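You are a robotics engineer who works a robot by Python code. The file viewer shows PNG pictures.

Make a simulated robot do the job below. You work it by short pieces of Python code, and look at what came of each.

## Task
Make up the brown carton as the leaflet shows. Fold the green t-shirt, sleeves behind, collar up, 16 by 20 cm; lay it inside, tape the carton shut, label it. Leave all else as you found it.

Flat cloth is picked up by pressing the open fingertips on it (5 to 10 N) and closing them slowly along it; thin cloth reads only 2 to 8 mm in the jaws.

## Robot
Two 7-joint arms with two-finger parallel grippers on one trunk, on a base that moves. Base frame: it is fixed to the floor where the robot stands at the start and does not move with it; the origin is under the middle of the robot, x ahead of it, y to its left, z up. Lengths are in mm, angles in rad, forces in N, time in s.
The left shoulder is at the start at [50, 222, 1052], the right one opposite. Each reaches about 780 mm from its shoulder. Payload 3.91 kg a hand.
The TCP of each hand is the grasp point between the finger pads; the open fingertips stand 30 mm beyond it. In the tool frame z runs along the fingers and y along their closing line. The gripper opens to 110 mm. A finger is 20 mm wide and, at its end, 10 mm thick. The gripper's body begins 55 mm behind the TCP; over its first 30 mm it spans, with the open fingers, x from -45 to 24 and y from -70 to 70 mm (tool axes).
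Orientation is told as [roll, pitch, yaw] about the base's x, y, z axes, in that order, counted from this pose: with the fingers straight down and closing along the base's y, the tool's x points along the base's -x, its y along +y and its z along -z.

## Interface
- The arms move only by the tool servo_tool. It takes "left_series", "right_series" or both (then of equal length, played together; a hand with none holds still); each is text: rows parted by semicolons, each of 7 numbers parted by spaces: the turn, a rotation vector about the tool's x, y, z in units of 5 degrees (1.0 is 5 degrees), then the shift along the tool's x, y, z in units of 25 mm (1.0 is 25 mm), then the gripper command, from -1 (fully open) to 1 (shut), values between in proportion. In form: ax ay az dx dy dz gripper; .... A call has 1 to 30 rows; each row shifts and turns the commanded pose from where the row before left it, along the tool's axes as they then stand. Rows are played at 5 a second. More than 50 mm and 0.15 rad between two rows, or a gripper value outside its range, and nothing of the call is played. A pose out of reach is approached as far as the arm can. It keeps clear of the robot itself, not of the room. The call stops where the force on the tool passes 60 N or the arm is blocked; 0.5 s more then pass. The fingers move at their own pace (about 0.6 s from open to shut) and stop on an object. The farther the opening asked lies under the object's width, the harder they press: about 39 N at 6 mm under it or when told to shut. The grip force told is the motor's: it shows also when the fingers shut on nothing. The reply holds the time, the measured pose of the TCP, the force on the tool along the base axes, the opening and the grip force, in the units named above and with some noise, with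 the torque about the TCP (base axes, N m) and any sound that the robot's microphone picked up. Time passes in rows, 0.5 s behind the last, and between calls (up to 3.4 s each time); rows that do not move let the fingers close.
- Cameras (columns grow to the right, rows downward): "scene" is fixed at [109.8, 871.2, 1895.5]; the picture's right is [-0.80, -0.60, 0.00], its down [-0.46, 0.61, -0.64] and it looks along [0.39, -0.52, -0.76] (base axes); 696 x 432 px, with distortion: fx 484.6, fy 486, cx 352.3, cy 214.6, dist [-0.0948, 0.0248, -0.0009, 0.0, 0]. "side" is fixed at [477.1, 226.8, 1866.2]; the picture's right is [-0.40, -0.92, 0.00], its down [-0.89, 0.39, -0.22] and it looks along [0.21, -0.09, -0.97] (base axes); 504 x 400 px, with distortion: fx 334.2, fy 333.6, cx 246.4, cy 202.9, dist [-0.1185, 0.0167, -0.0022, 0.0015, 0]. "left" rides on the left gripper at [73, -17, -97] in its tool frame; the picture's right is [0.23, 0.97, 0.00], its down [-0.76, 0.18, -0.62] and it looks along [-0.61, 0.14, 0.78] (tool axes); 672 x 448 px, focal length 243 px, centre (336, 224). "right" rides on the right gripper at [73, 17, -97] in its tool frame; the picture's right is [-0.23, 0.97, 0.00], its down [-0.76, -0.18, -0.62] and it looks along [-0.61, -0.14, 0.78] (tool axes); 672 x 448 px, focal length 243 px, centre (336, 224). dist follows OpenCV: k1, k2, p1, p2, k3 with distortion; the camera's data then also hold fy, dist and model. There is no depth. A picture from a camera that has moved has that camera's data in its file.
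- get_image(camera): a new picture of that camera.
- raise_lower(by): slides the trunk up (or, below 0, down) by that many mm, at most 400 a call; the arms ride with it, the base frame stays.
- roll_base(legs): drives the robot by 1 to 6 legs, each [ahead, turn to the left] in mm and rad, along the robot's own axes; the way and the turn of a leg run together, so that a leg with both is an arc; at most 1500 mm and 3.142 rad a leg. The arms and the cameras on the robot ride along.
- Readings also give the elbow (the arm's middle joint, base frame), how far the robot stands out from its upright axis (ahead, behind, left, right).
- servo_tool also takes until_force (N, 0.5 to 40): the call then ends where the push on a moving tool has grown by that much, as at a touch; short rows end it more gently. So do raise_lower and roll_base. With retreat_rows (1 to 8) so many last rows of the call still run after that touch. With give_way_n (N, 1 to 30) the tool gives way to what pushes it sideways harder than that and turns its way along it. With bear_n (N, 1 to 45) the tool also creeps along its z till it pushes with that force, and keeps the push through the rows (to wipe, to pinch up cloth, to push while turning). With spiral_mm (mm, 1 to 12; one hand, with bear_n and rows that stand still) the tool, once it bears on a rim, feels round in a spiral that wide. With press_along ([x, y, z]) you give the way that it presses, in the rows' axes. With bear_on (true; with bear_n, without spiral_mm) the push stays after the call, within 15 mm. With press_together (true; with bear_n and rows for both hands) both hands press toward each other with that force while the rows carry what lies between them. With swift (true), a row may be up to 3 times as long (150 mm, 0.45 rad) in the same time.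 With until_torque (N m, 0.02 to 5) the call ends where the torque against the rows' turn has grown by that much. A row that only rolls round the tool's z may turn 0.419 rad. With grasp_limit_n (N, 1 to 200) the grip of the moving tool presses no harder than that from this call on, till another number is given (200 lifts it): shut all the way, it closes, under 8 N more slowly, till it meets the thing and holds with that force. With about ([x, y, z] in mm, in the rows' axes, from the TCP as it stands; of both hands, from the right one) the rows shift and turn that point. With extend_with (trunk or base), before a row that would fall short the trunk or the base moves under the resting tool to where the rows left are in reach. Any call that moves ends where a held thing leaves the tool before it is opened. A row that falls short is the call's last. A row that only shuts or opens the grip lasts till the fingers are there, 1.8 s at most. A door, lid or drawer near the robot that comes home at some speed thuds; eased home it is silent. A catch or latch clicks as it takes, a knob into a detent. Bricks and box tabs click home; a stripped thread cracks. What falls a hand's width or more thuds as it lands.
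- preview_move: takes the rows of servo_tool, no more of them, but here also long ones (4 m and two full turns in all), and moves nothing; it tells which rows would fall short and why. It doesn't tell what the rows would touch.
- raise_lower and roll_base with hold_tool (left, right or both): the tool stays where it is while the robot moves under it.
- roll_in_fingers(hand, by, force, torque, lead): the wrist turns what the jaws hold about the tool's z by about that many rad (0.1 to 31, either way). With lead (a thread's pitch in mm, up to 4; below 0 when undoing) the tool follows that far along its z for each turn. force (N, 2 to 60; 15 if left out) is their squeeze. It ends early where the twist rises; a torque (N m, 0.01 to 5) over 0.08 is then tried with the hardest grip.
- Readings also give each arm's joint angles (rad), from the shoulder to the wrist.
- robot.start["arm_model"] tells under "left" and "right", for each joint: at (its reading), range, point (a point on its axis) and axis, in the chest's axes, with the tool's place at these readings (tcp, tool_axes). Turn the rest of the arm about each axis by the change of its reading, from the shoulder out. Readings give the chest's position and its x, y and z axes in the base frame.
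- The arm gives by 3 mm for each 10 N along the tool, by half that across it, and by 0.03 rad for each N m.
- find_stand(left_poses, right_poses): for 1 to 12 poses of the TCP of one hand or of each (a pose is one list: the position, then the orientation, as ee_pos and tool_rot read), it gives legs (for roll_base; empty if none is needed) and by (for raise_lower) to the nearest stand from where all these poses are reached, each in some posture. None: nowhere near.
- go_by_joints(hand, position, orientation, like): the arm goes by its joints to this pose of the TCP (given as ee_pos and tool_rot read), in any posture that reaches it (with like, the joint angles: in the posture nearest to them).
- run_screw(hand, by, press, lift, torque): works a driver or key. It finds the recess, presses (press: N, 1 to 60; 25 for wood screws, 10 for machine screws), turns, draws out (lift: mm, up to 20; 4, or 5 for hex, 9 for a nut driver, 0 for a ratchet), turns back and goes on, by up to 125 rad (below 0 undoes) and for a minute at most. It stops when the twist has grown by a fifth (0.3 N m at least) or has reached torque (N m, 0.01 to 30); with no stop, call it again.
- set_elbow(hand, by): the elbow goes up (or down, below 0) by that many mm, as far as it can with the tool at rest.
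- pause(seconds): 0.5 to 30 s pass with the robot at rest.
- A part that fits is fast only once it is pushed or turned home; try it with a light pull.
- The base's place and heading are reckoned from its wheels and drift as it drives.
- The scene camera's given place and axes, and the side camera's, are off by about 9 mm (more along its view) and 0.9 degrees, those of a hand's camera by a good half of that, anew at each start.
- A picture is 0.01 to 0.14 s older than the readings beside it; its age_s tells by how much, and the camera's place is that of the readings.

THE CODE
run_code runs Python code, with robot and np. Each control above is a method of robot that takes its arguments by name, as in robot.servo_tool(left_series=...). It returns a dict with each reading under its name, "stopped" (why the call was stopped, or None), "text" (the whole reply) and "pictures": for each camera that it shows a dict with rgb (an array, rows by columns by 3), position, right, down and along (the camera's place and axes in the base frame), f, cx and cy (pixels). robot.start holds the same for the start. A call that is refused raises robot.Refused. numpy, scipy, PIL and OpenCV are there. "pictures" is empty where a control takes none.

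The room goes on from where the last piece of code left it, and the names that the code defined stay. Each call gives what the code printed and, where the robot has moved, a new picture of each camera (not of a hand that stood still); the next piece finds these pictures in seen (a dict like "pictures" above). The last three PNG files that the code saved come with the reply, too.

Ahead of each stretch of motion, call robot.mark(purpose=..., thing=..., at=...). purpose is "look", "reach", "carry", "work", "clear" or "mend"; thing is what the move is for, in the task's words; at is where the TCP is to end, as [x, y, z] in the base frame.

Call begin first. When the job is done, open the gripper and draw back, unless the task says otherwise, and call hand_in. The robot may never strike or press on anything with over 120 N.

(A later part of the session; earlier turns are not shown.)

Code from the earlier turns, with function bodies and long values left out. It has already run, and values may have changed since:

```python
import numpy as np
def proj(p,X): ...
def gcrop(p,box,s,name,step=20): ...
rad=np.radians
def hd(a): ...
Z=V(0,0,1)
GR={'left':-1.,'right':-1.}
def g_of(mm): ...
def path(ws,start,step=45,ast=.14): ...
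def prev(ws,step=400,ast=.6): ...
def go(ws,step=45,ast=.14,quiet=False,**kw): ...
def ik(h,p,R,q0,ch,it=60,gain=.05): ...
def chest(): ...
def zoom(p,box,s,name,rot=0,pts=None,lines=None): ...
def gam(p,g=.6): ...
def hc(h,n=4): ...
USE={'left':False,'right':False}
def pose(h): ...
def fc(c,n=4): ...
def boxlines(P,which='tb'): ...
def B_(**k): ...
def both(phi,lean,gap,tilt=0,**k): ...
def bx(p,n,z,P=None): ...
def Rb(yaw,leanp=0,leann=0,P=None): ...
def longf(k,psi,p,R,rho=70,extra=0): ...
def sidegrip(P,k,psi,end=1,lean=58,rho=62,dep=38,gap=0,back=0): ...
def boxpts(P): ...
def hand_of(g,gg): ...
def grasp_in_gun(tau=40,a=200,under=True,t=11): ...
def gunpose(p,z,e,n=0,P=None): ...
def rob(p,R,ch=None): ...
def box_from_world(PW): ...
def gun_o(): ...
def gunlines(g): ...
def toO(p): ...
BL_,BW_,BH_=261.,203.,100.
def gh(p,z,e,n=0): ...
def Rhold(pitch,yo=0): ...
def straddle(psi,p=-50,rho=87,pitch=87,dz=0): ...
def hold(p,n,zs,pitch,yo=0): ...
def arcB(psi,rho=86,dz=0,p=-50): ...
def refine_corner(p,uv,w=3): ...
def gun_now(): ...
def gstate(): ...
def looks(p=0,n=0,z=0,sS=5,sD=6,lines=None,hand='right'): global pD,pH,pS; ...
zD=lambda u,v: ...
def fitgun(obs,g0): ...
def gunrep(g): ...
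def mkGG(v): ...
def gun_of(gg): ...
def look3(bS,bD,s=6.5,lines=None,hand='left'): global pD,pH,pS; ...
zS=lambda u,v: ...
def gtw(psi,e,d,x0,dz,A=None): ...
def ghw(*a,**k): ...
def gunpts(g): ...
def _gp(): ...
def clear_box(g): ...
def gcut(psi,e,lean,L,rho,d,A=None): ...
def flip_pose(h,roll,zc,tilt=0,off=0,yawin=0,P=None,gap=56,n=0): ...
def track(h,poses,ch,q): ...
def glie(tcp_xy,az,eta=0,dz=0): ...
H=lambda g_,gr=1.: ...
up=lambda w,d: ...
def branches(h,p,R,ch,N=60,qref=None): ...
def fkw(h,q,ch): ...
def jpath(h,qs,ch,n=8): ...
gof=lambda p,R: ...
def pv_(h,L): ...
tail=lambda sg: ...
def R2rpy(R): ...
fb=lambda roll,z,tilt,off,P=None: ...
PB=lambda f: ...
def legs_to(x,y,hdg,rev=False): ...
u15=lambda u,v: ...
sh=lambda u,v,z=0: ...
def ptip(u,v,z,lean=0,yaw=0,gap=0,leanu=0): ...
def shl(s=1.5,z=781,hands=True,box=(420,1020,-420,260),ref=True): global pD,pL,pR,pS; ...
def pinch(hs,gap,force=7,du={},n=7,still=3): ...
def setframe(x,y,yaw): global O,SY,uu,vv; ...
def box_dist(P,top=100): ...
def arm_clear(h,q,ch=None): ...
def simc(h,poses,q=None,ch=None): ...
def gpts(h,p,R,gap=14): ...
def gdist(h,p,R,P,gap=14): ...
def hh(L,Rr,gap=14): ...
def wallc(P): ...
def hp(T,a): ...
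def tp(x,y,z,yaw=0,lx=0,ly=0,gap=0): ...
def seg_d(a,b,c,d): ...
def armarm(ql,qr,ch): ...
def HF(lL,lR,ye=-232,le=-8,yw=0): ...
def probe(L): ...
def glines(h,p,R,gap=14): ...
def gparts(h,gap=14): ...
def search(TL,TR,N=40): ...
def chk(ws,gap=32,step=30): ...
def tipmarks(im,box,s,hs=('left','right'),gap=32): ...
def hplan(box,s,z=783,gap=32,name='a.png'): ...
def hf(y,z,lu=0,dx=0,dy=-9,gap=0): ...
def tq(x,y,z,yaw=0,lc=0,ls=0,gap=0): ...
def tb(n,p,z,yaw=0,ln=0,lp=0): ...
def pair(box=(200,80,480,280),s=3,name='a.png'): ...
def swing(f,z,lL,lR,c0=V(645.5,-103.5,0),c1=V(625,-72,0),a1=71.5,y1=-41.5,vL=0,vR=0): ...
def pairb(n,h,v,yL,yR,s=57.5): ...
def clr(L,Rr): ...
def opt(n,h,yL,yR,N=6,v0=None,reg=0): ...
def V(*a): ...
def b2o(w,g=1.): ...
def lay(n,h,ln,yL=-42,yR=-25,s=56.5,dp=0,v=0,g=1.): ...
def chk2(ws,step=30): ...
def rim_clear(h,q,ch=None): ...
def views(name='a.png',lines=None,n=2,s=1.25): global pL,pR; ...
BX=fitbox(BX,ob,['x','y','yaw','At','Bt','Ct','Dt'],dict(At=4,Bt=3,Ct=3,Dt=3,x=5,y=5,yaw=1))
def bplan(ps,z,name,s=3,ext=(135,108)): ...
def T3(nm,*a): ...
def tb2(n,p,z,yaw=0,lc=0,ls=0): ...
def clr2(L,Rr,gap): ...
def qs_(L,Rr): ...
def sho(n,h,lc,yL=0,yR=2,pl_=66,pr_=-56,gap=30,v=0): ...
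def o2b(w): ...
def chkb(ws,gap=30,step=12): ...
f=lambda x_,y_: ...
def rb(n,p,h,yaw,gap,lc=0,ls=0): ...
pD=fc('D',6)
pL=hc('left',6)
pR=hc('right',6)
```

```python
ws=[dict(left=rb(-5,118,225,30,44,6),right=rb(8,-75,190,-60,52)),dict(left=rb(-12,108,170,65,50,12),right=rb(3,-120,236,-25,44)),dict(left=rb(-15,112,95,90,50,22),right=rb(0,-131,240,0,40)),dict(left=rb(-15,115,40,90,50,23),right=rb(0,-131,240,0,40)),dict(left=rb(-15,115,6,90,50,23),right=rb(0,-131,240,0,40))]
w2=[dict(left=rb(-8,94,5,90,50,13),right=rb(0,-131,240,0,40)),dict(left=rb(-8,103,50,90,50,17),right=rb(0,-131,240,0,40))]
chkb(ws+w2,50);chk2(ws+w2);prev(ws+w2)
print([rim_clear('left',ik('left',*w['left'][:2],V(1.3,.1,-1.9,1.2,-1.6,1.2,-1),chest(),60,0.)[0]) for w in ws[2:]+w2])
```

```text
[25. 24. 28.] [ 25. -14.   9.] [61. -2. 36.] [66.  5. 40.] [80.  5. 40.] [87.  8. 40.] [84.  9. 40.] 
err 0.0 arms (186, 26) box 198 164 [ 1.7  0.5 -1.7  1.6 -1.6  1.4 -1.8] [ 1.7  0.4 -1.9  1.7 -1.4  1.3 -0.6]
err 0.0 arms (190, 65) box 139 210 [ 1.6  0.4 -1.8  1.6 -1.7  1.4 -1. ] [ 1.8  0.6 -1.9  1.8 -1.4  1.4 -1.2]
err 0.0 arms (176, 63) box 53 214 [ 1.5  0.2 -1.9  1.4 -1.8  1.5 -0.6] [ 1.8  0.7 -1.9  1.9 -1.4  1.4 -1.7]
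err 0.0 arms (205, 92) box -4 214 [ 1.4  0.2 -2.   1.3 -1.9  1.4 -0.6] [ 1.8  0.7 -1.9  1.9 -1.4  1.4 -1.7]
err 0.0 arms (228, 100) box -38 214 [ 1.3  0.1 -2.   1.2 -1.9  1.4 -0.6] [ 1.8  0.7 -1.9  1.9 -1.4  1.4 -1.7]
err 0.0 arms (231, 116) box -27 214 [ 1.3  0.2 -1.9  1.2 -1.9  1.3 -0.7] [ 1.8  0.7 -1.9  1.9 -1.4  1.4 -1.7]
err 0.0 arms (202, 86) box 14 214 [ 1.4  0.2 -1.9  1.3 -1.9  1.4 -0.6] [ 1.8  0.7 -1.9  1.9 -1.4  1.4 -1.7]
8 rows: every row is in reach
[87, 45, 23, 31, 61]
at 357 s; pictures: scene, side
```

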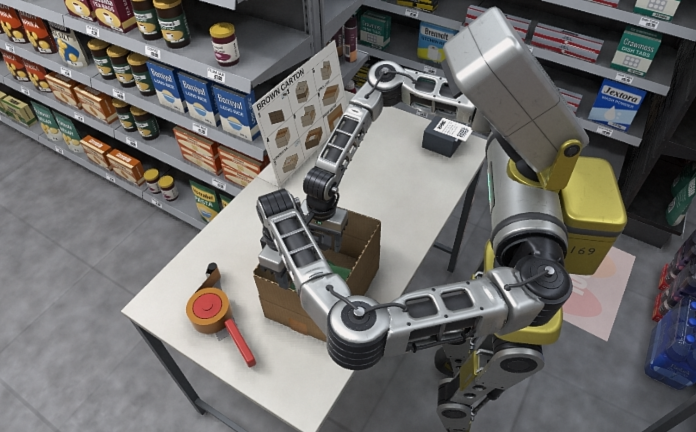

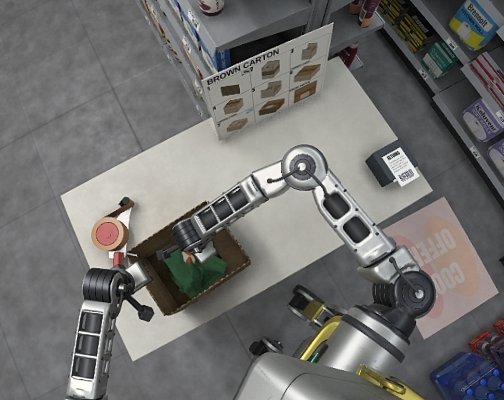

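```python
RF=rb(0,-131,240,0,40)
ws=[dict(left=rb(-5,104,232,28,44,5),right=rb(8,-66,200,-62,52)),dict(left=rb(-12,86,178,66,50,12),right=rb(3,-116,242,-27,44)),dict(left=rb(-15,104,100,90,50,22),right=RF),dict(left=rb(-15,114,42,90,50,23),right=RF),dict(left=rb(-15,114,6,90,50,23),right=RF,step=18)]
w2=[dict(left=rb(-8,94,5,90,50,13),step=7),dict(left=rb(-8,101,45,90,50,17),step=22)]
chkb(ws+w2,50)
hs=('left','right');st={h:(*pose(h),GR[h]) for h in hs};ps=path(ws,st,12,.06)
m=np.min([clr2(o2b(a),o2b(b),50) for a,b in zip(ps['left'],ps['right'])],0)
if m.min()>=4:
    robot.mark(purpose='reach',thing='folded green t-shirt: square its left edge',at=ws[-1]['left'][0].tolist())
    r=go(ws,step=40,ast=.145)
    if not r['stopped']:
        robot.mark(purpose='work',thing='folded green t-shirt: square its left edge',at=w2[0]['left'][0].tolist())
        r=go(w2+[dict(left=rb(-5,92,135,70,46,12))],step=40,ast=.145)
    pL=hc('left',3);pR=hc('right',3);pD=fc('D',6)
    bplan([pL,pR],-74,'a.png');bplan([pD],-78,'b.png',4)
```

```text
[ 5. 31. 38.] [ 7.  6. 21.] [44. 16. 40.] [58.  6. 40.] [79.  6. 40.] [86.  9. 40.] [83. 11. 40.] 
t 360.9 stopped: None base [189.4, 147.7, 0.47] chest [191.6, 149.2, 1235.7]
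left [569.9 447.7 818.6] rpy [ -0.1 -23.1 100.3] F [ 0.6 -0.8  3.8] M [-0.28, 0.01, 0.08] gap 50.9 gf 0.1 q [1.29, 0.11, -2.03, 1.17, -1.93, 1.34, -0.61] elb [380.0, 513.0, 1145.0]
right [ 626.6  220.3 1054.8] rpy [-0.1  0.  10.3] F [ 0.4  0.5 -1.1] M [0.01, 0.0, -0.12] gap 40.3 gf 0.1 q [1.81, 0.66, -1.84, 1.87, -1.42, 1.4, -1.67] elb [629.0, -65.0, 1289.0]
  >> left joints allow a turn about the tool's z of: [2.443, -4.014] | right joints allow a turn about the tool's z of: [4.887, -1.222] | stops so far: 2
  rows 17 / 17 err {'left': [0.8, 0.2], 'right': [0.7, 0.1]}
t 363.1 stopped: None base [189.4, 147.7, 0.47] chest [191.7, 149.4, 1235.6]
left [580.8 431.9 950.5] rpy [  0.  -12.1  80.7] F [0.1 0.8 0.6] M [-0.38, 0.1, -0.22] gap 46.7 gf 0.0 q [1.54, 0.3, -1.86, 1.52, -1.76, 1.39, -0.94] elb [359.0, 565.0, 1221.0]
  >> left joints allow a turn about the tool's z of: [1.92, -4.014] | stops so far: 2
  rows 8 / 8 err {'left': [1.1, 0.3]}
at 363 s; pictures: scene, right, left, side, a.png, b.png
```

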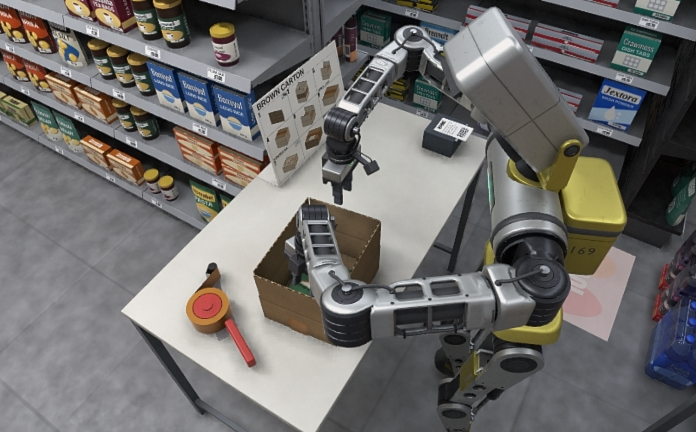

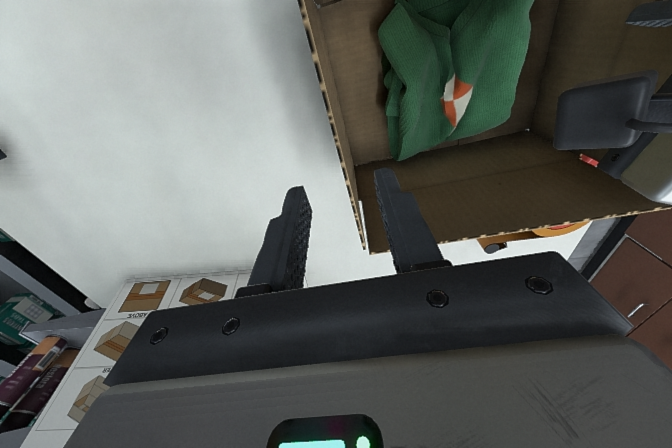

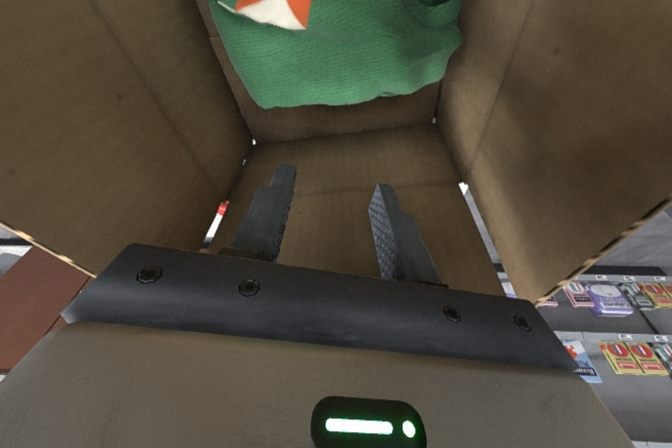

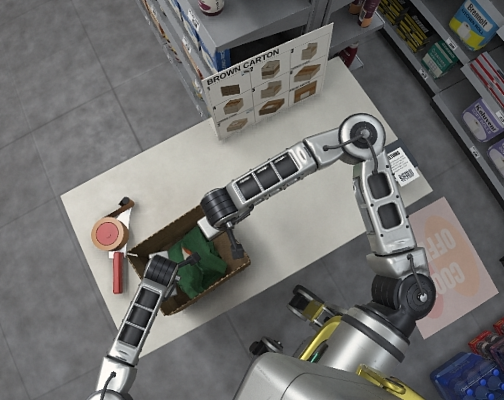

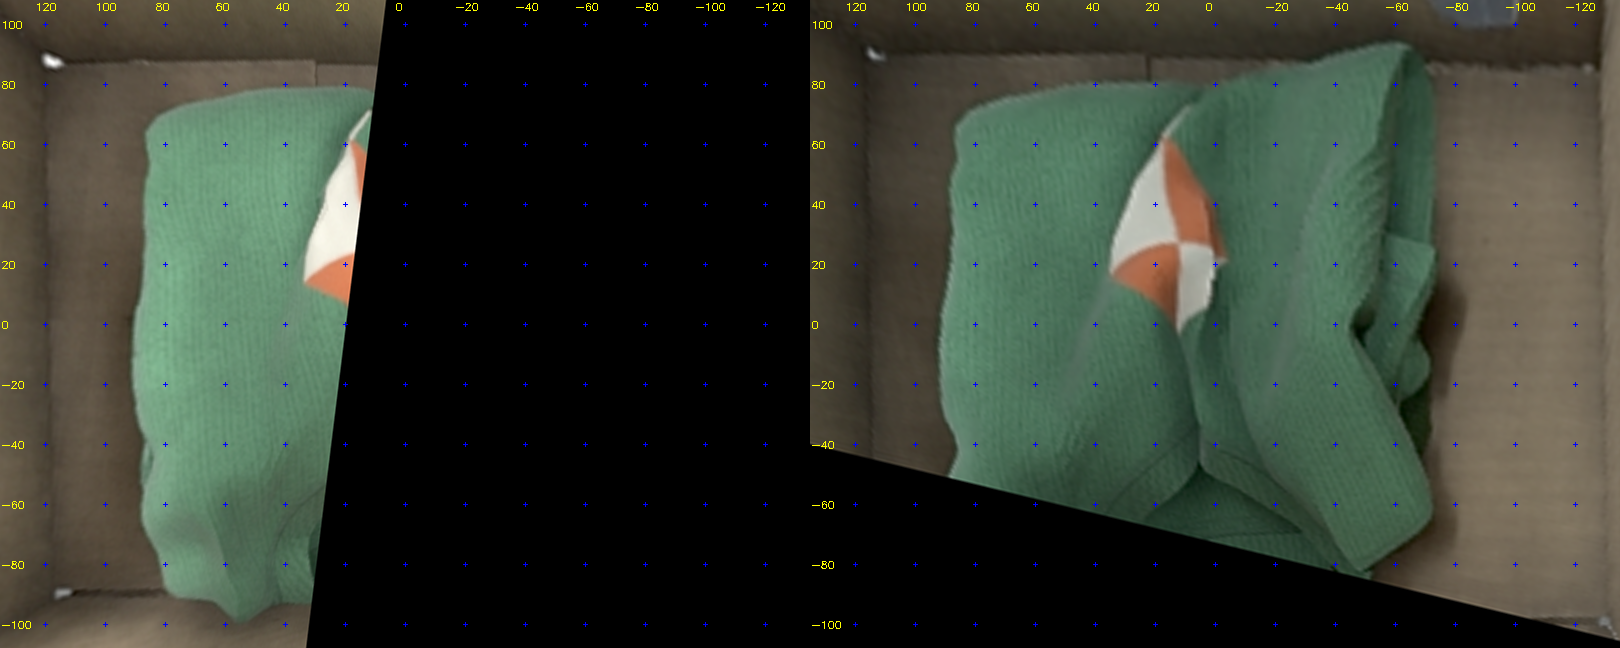

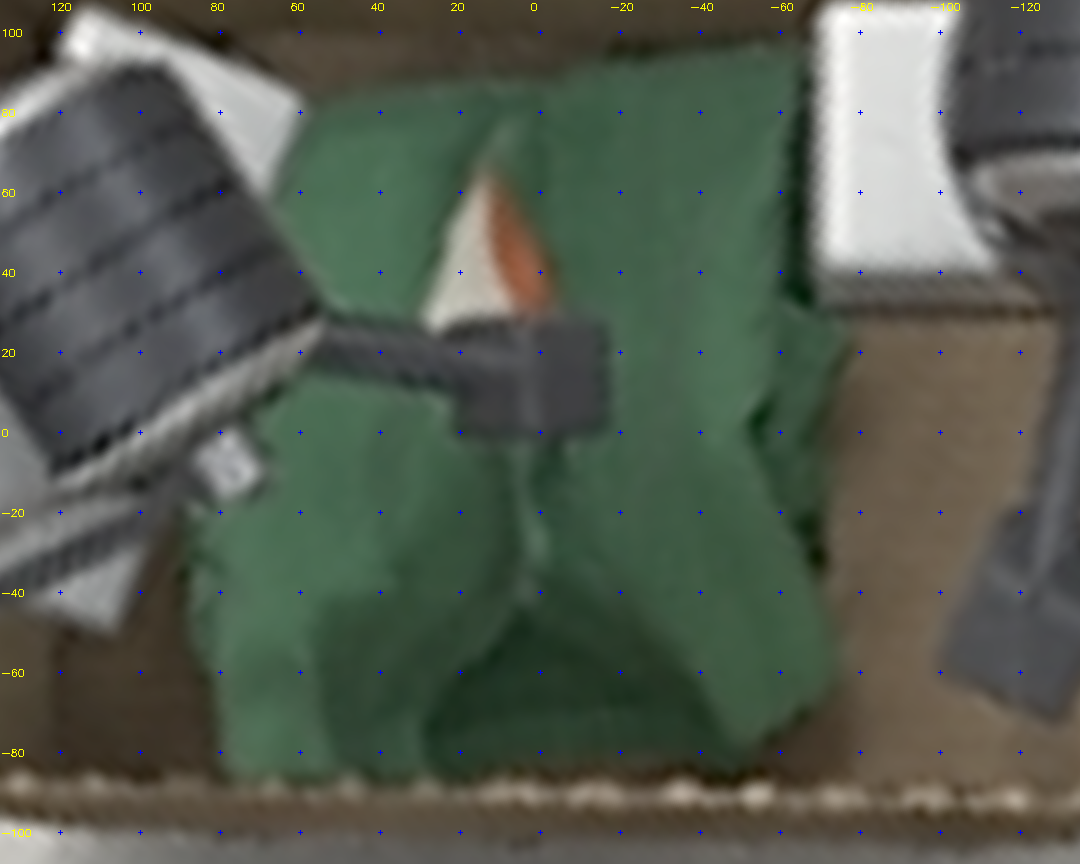

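```python
pR=hc('right',8);pD=fc('D',10);pS=fc('S',10)
gcrop(gam(pR,.6),(360,0,550,180),6,'a.png',20);gcrop(gam(pD,.6),(170,215,245,295),12,'b.png',10)
f=lambda p_,n_:tuple(proj(pD,bx(p_,n_,-78))[0]);g=lambda p_,n_:tuple(proj(pR,bx(p_,n_,-74))[0])
T3('notch',(pD,f(-53,1)),(pR,g(-46,-1)));T3('cuff corner',(pD,f(-76,27)),(pR,g(-73,25)));T3('shoulder',(pD,f(-75,-59)),(pR,g(-72,-63)));T3('edge n=30',(pD,f(-60,33)),(pR,g(-56,30)));T3('collar',(pD,f(-55,-78)),(pR,g(-50,-82)))
```

```text
notch [-54.  -6.  56.] [2.2, 2.2]
cuff corner [-75.  24.  30.] [1.6, 1.6]
shoulder [-76. -63.  60.] [1.1, 1.1]
edge n=30 [-59.  30.  31.] [2.3, 2.3]
collar [-57. -81.  60.] [0.4, 0.4]
at 363 s; pictures: a.png, b.png
```

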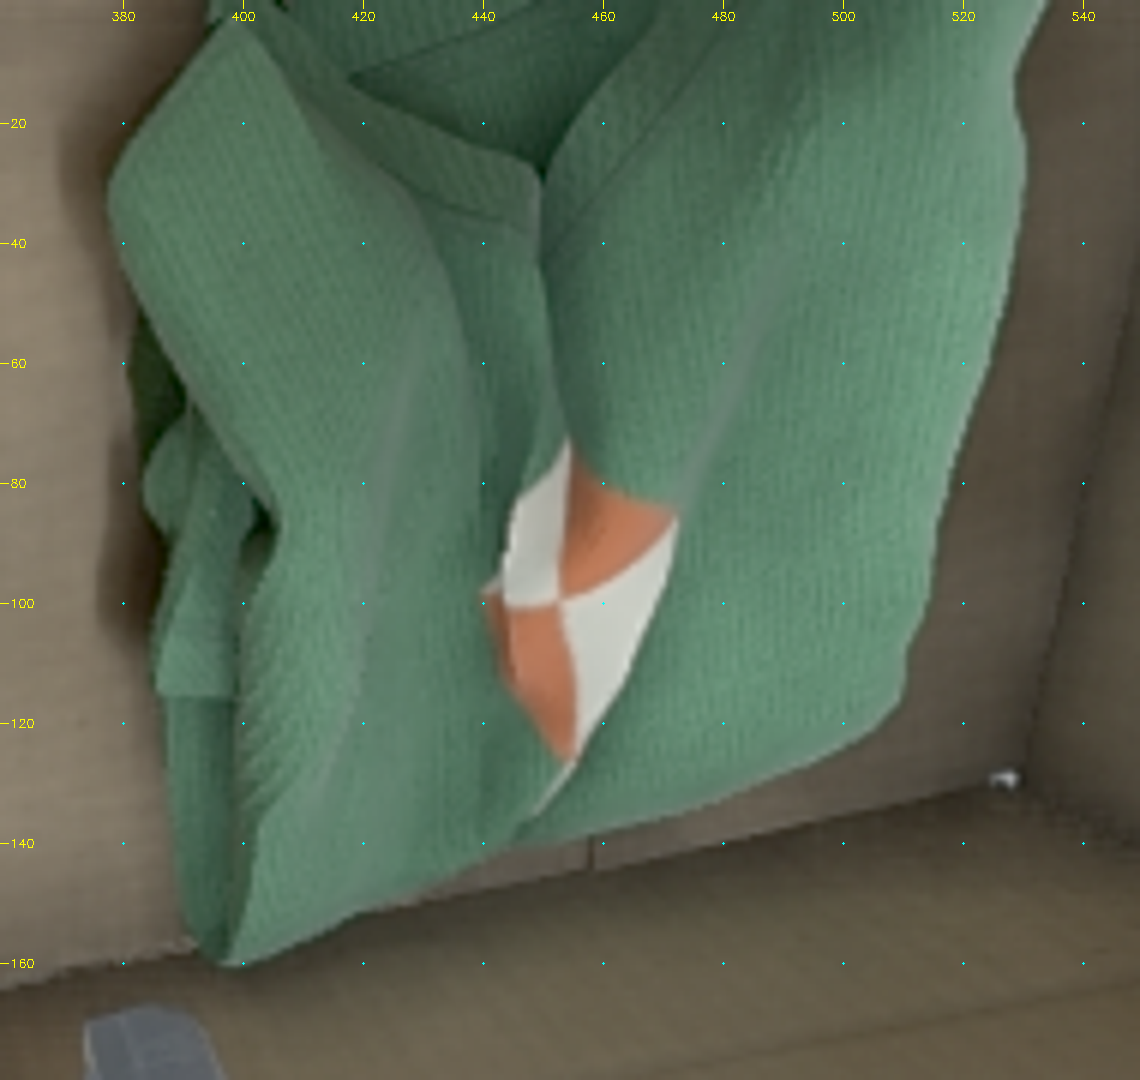

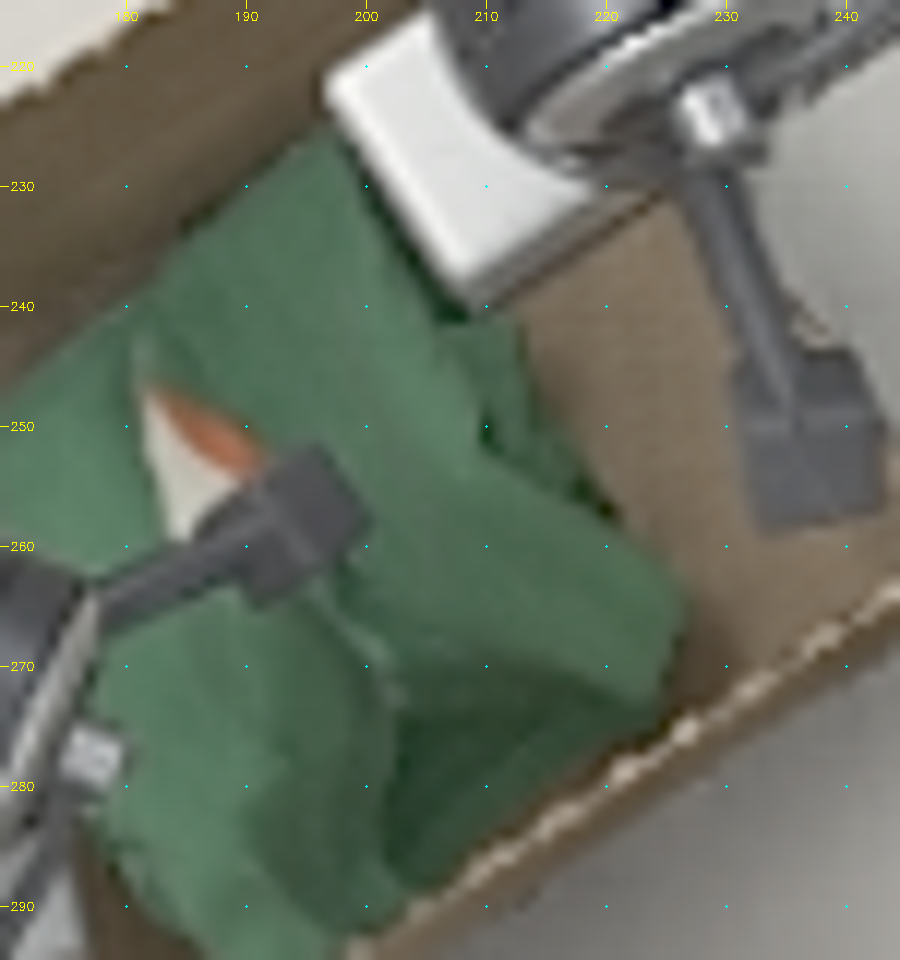

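```python
ws=[dict(left=rb(-2,96,215,40,44,5)),dict(left=rb(0,131,240,0,40))]
chkb(ws,44)
robot.mark(purpose='reach',thing='carton, left end flap',at=ws[-1]['left'][0].tolist())
r=go(ws,step=40,ast=.145)
pL=hc('left',8);pR=hc('right',8)
gcrop(gam(pL,.6),(130,0,340,170),6,'a.png',20)
bplan([pL,pR],-58,'b.png')
```

```text
[61.  5. 39.] [92. 18. 39.] 
t 365.4 stopped: None base [189.4, 147.7, 0.47] chest [191.7, 149.3, 1234.6]
left [ 579.6  478.9 1055.4] rpy [-0.4  0.3 10.3] F [-0.2 -0.9  0.6] M [-0.05, 0.01, -0.05] gap 40.7 gf 0.0 q [1.68, 0.49, -1.7, 1.48, -1.46, 1.5, -2.46] elb [319.0, 602.0, 1262.0]
  >> left joints allow a turn about the tool's z of: [0.524, -5.76] | stops so far: 2
  rows 9 / 9 err {'left': [0.9, 0.5]}
at 365 s; pictures: scene, left, side, a.png, b.png
```

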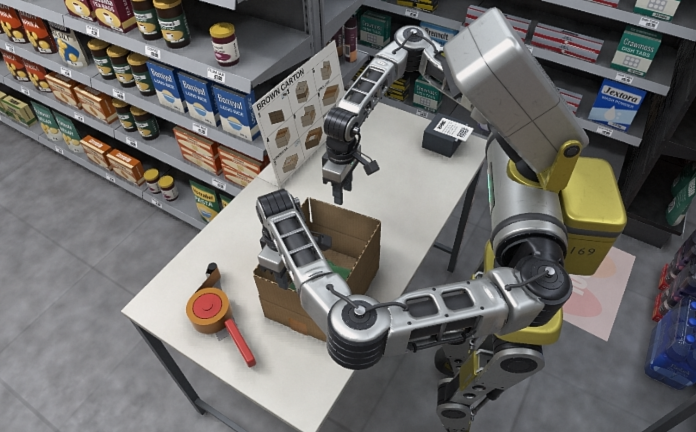

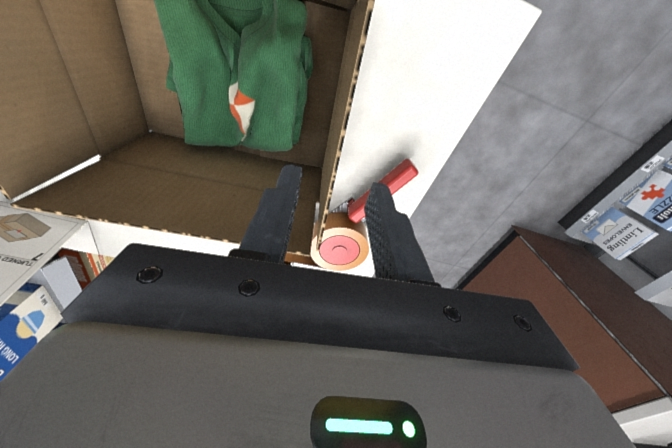

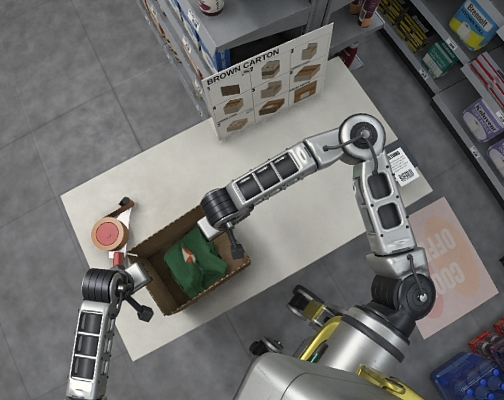

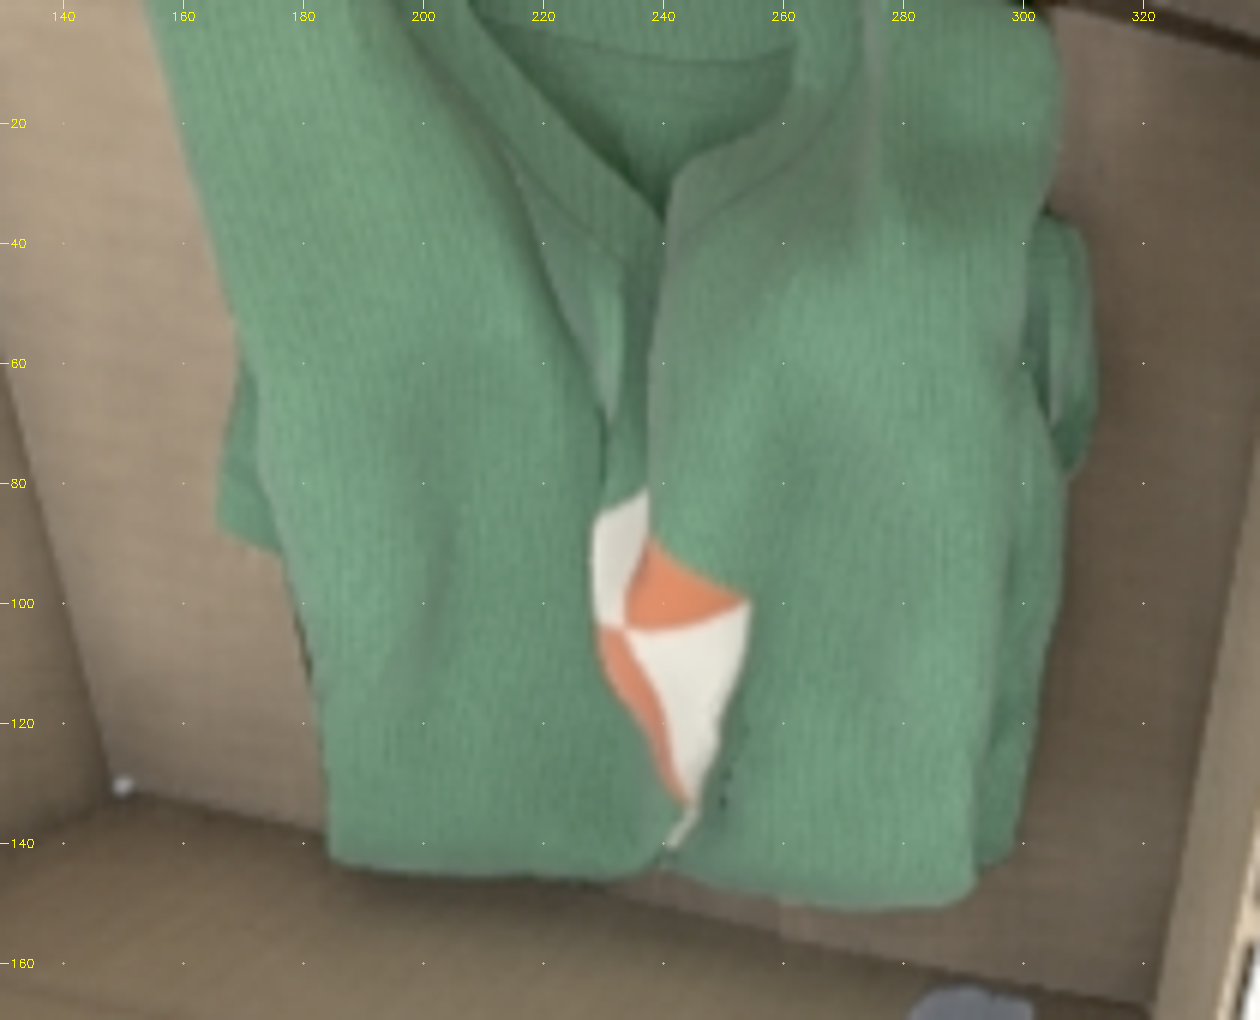

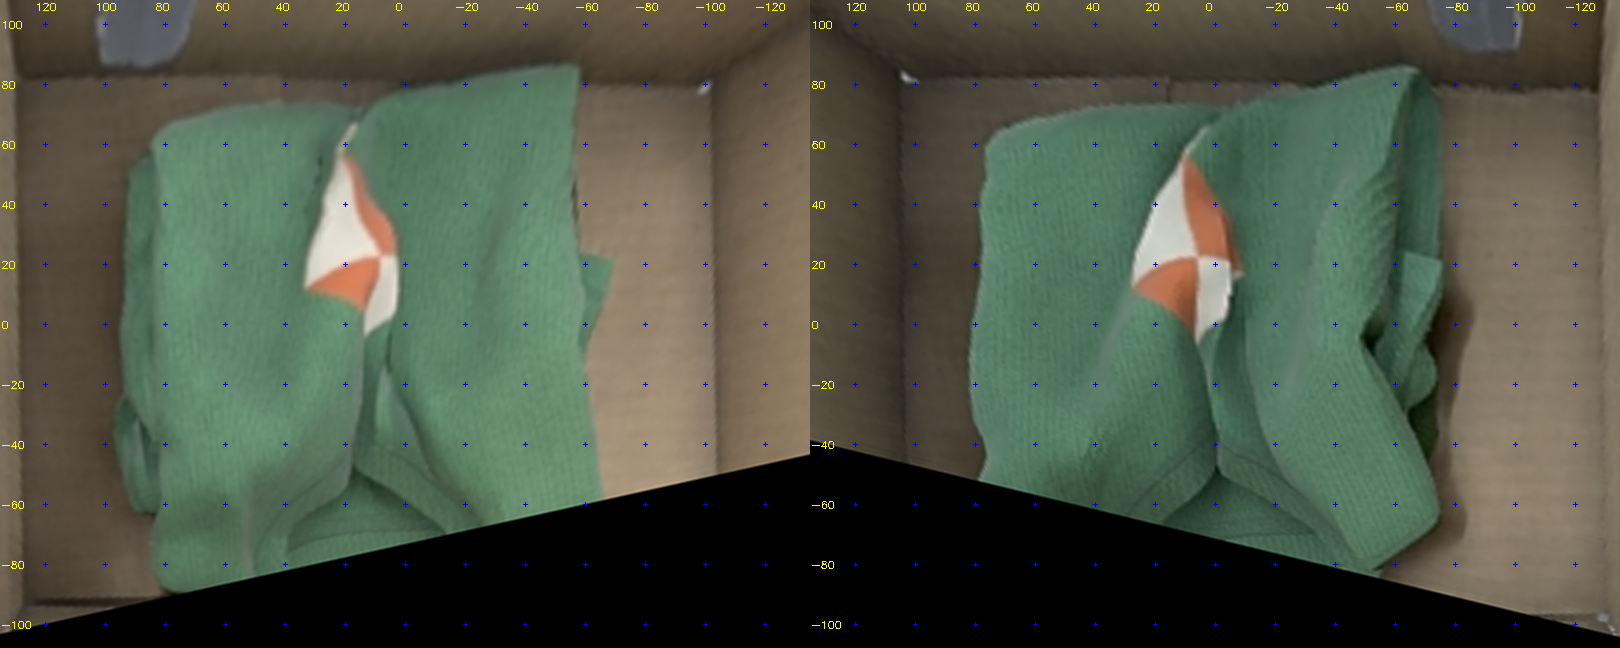

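```python
ws=[dict(right=rb(6,-66,222,0,20)),dict(right=rb(8,-32,140,0,4)),dict(right=rb(8,-27,55,0,4)),dict(right=rb(8,-27,20,0,4),step=20)]
w2=[dict(right=rb(8,-46,19,0,4),step=7),dict(right=rb(8,-50,70,0,4),step=30),dict(right=rb(6,-62,205,0,30))]
chkb(ws+w2,20)
robot.mark(purpose='work',thing='folded green t-shirt: smooth its right side',at=w2[0]['right'][0].tolist())
r=go(ws+w2,step=45)
pL=hc('left',6);pR=hc('right',6);pD=fc('D',6)
bplan([pL,pR],-68,'a.png');bplan([pD],-72,'b.png',4)
```

```text
[89. 40. 32.] [71. 40. 49.] [70. 40.  5.] [78. 40.  5.] [93. 40.  5.] [92. 40.  5.] [84. 40. 17.] 
t 369.3 stopped: None base [189.4, 147.7, 0.47] chest [191.6, 149.4, 1237.3]
right [ 619.7  289.2 1021.1] rpy [ 0.3  0.  10.2] F [ 1.2  1.1 -2.5] M [-0.01, 0.12, -0.25] gap 30.4 gf 0.0 q [1.72, 0.43, -1.84, 1.67, -1.46, 1.34, -1.64] elb [632.0, 6.0, 1272.0]
  >> right joints allow a turn about the tool's z of: [4.712, -1.222] | stops so far: 2
  rows 17 / 17 err {'right': [0.7, 0.3]}
at 369 s; pictures: scene, right, side, a.png, b.png
```

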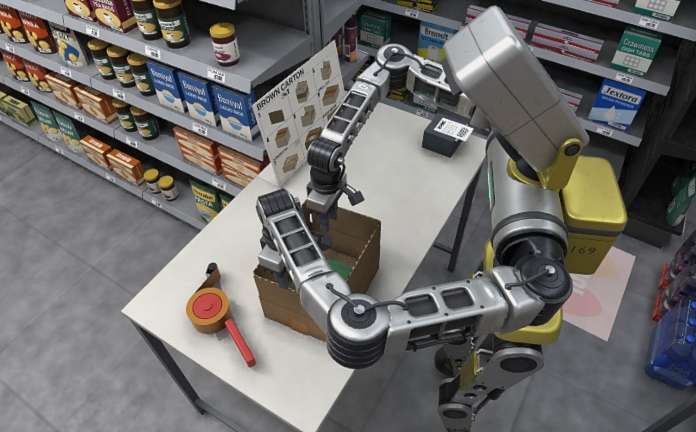

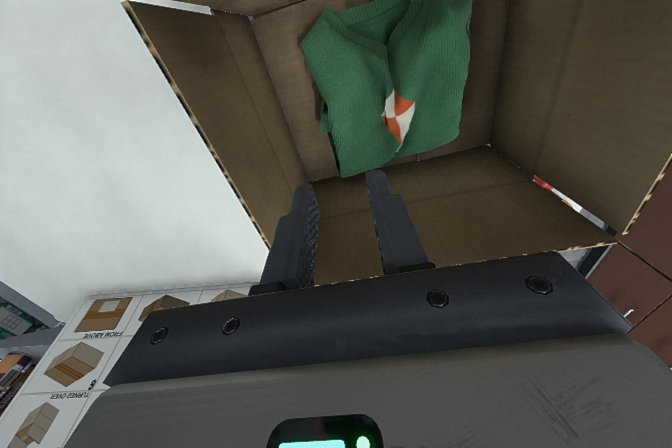

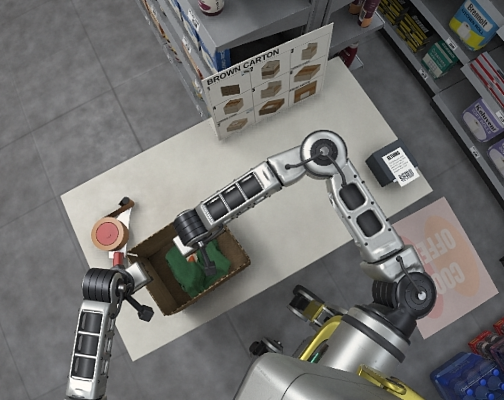

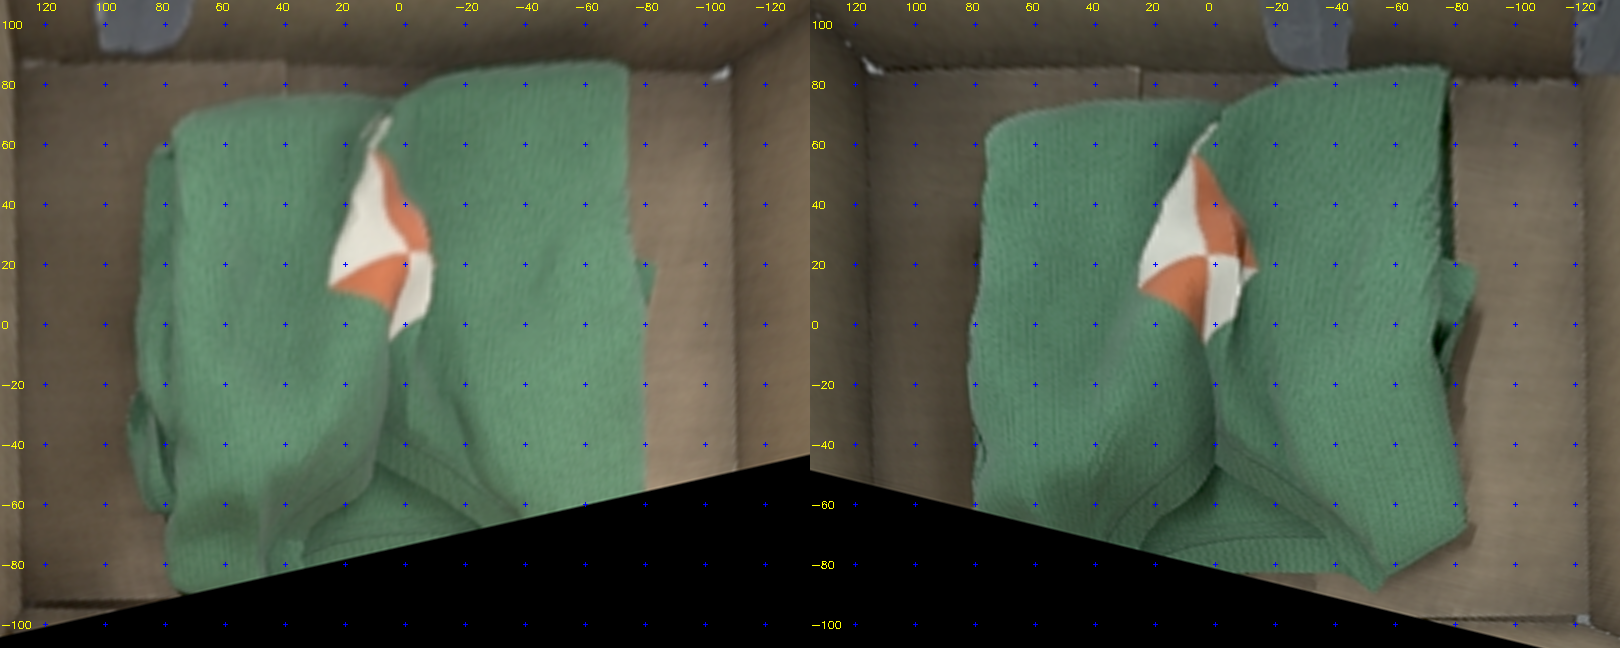

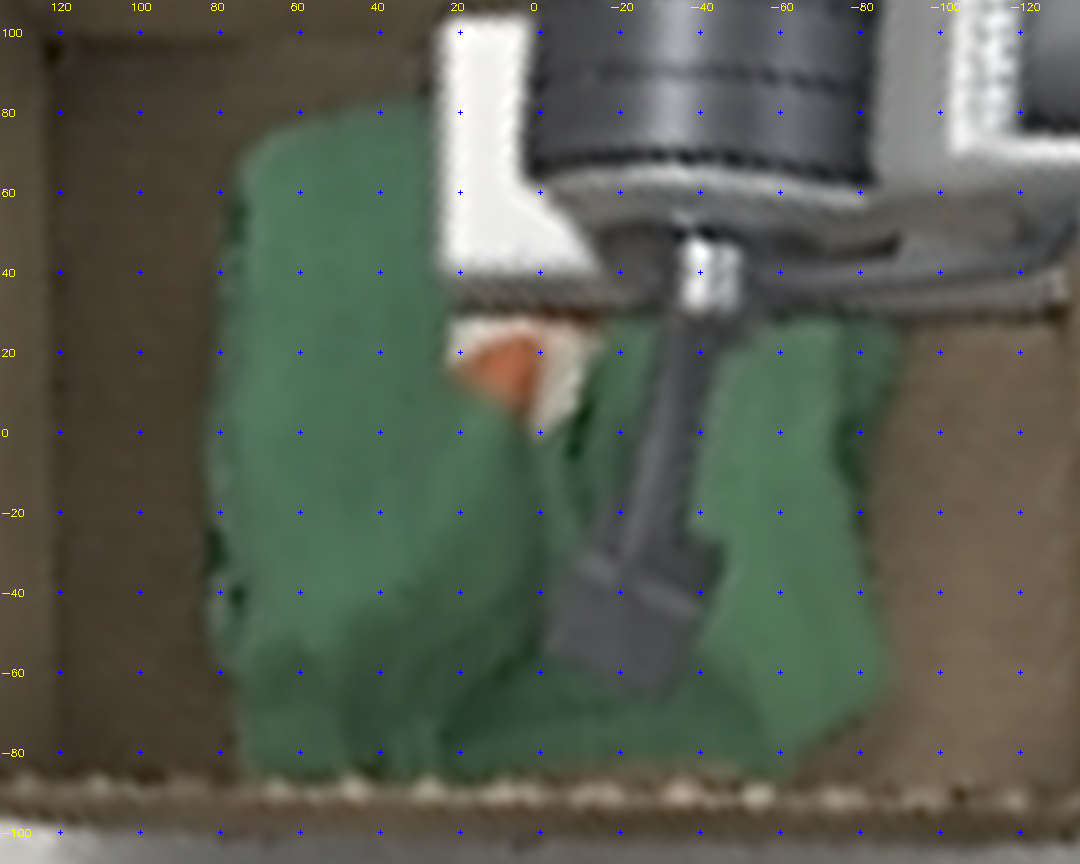

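```python
def pushS(k,phi,lean,rho=70,n=20,extra=0,gap=0):
    s=1 if k=='A' else -1;pv=hd(BX['yaw']+90)
    R=Rb(BX['yaw'],s*lean,0);nout=s*pv*np.cos(rad(phi))+Z*np.sin(rad(phi))
    T=bx(s*(BL_/2-rho*np.sin(rad(phi))),n,rho*np.cos(rad(phi)))+nout*(1.5+9*abs(R[:,1]@nout)+extra)
    return (T-29*R[:,2],R,g_of(gap) if gap else 1.)
def bothS(phi,lean,**k): return dict(left=pushS('A',phi,lean,**k),right=pushS('C',phi,lean,**k))
pre=bothS(0,14,extra=12)
wsA=[dict(right=rb(14,-110,236,0,14,0,-7),left=rb(8,145,236,0,20,0,7)),dict(left=up(pre['left'],55),right=up(pre['right'],55)),pre]
wsB=[bothS(a,l) for a,l in((0,14),(14,16),(28,20),(42,24),(56,26),(70,26),(84,24),(98,20),(111,16),(122,13))]
wsC=[bothS(a,l) for a,l in((105,17),(88,21),(68,24))]
print([ (np.round(o2b(w['right'])[0]).tolist(),round(hh(w['left'],w['right'],2)),round((((gpts('left',*o2b(w['left']),2)))[:,0]).min())) for w in wsB[::3]])
chk2(wsA+wsB[::3]);prev(wsA+wsB+wsC)
```

```text
[([20.0, -148.0, 196.0], 216, -83), ([20.0, -99.0, 180.0], 144, -83), ([20.0, -73.0, 136.0], 91, -83), ([20.0, -73.0, 96.0], 66, -83)]
err 0.0 arms (306, 168) box 211 208 [ 1.6  0.6 -1.7  1.4 -1.4  1.5 -2.6] [ 1.8  0.7 -1.8  1.8 -1.4  1.3 -1.7]
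err 0.0 arms (399, 240) box 200 200 [ 1.6  0.6 -1.6  1.3 -1.3  1.4 -2.7] [ 1.7  0.9 -1.8  1.9 -1.5  1.2 -1.9]
err 0.0 arms (399, 240) box 148 148 [ 1.5  0.6 -1.7  1.3 -1.4  1.3 -2.7] [ 1.6  0.9 -1.9  1.9 -1.6  1.1 -1.9]
err 0.0 arms (376, 216) box 144 144 [ 1.5  0.5 -1.7  1.3 -1.4  1.3 -2.7] [ 1.6  0.8 -1.9  1.9 -1.6  1.1 -1.8]
err 0.0 arms (327, 143) box 114 114 [ 1.4  0.5 -1.6  1.3 -1.3  1.2 -2.7] [ 1.5  0.8 -1.8  1.8 -1.6  0.9 -1.8]
err 0.0 arms (277, 91) box 65 65 [ 1.3  0.4 -1.6  1.2 -1.4  1.1 -2.7] [ 1.4  0.7 -1.9  1.7 -1.6  0.8 -1.8]
err 0.0 arms (227, 66) box 35 35 [ 1.3  0.3 -1.8  1.2 -1.5  1.1 -2.6] [ 1.4  0.5 -1.9  1.6 -1.7  0.9 -1.7]
16 rows: every row is in reach
at 369 s; pictures: scene, side
```

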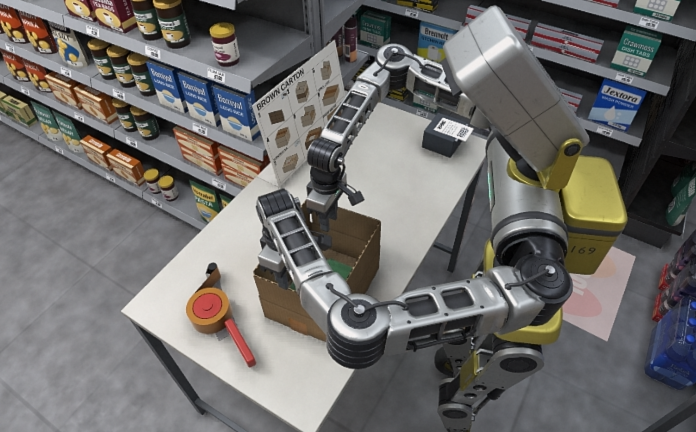

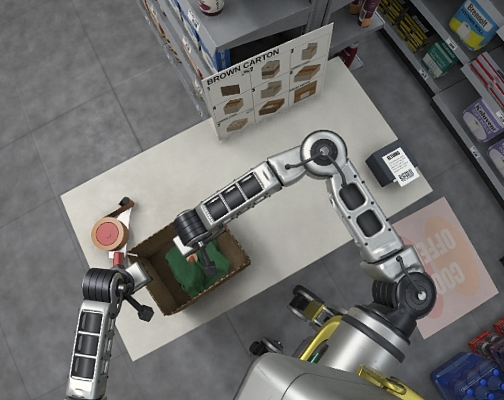

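```python
robot.mark(purpose='reach',thing='carton, both end flaps',at=pre['right'][0].tolist())
r=go(wsA,step=40,quiet=True)
robot.mark(purpose='work',thing='carton, fold the end flaps in',at=wsB[-1]['right'][0].tolist())
USE['left']=USE['right']=True
r=go(wsB[:7],step=14,ast=.08)
pD=fc('D',3);pS=fc('S',3);views('a.png',boxlines({**BX,'At':84,'Ct':84},'t'),2)
zoom(gam(pD,.8),(110,180,290,340),5,'b.png',lines=boxlines({**BX,'At':84,'Ct':84},'t'))
```

```text
t 374.0 stopped: None base [189.4, 147.7, 0.47] chest [191.0, 148.9, 1236.3]
left [610.  425.8 924.4] rpy [-23.7  -0.6  10.2] F [1.2 6.1 3.3] M [-0.28, 0.07, 0.06] gap 0.0 gf 30.4 q [1.32, 0.42, -1.63, 1.25, -1.36, 1.14, -2.71] elb [327.0, 586.0, 1165.0]
right [636.1 279.6 923.3] rpy [23.9  0.1 10.5] F [-0.8 -5.7  2.7] M [0.04, -0.08, -0.12] gap 0.0 gf 29.9 q [1.44, 0.67, -1.86, 1.72, -1.63, 0.82, -1.81] elb [631.0, -65.0, 1198.0]
  >> left joints allow a turn about the tool's z of: [0.175, -6.109] | right joints allow a turn about the tool's z of: [4.887, -1.047] | stops so far: 2
  rows 13 / 13 err {'left': [3.1, 0.7], 'right': [2.2, 0.2]}
at 374 s; pictures: scene, right, left, side, a.png, b.png
```

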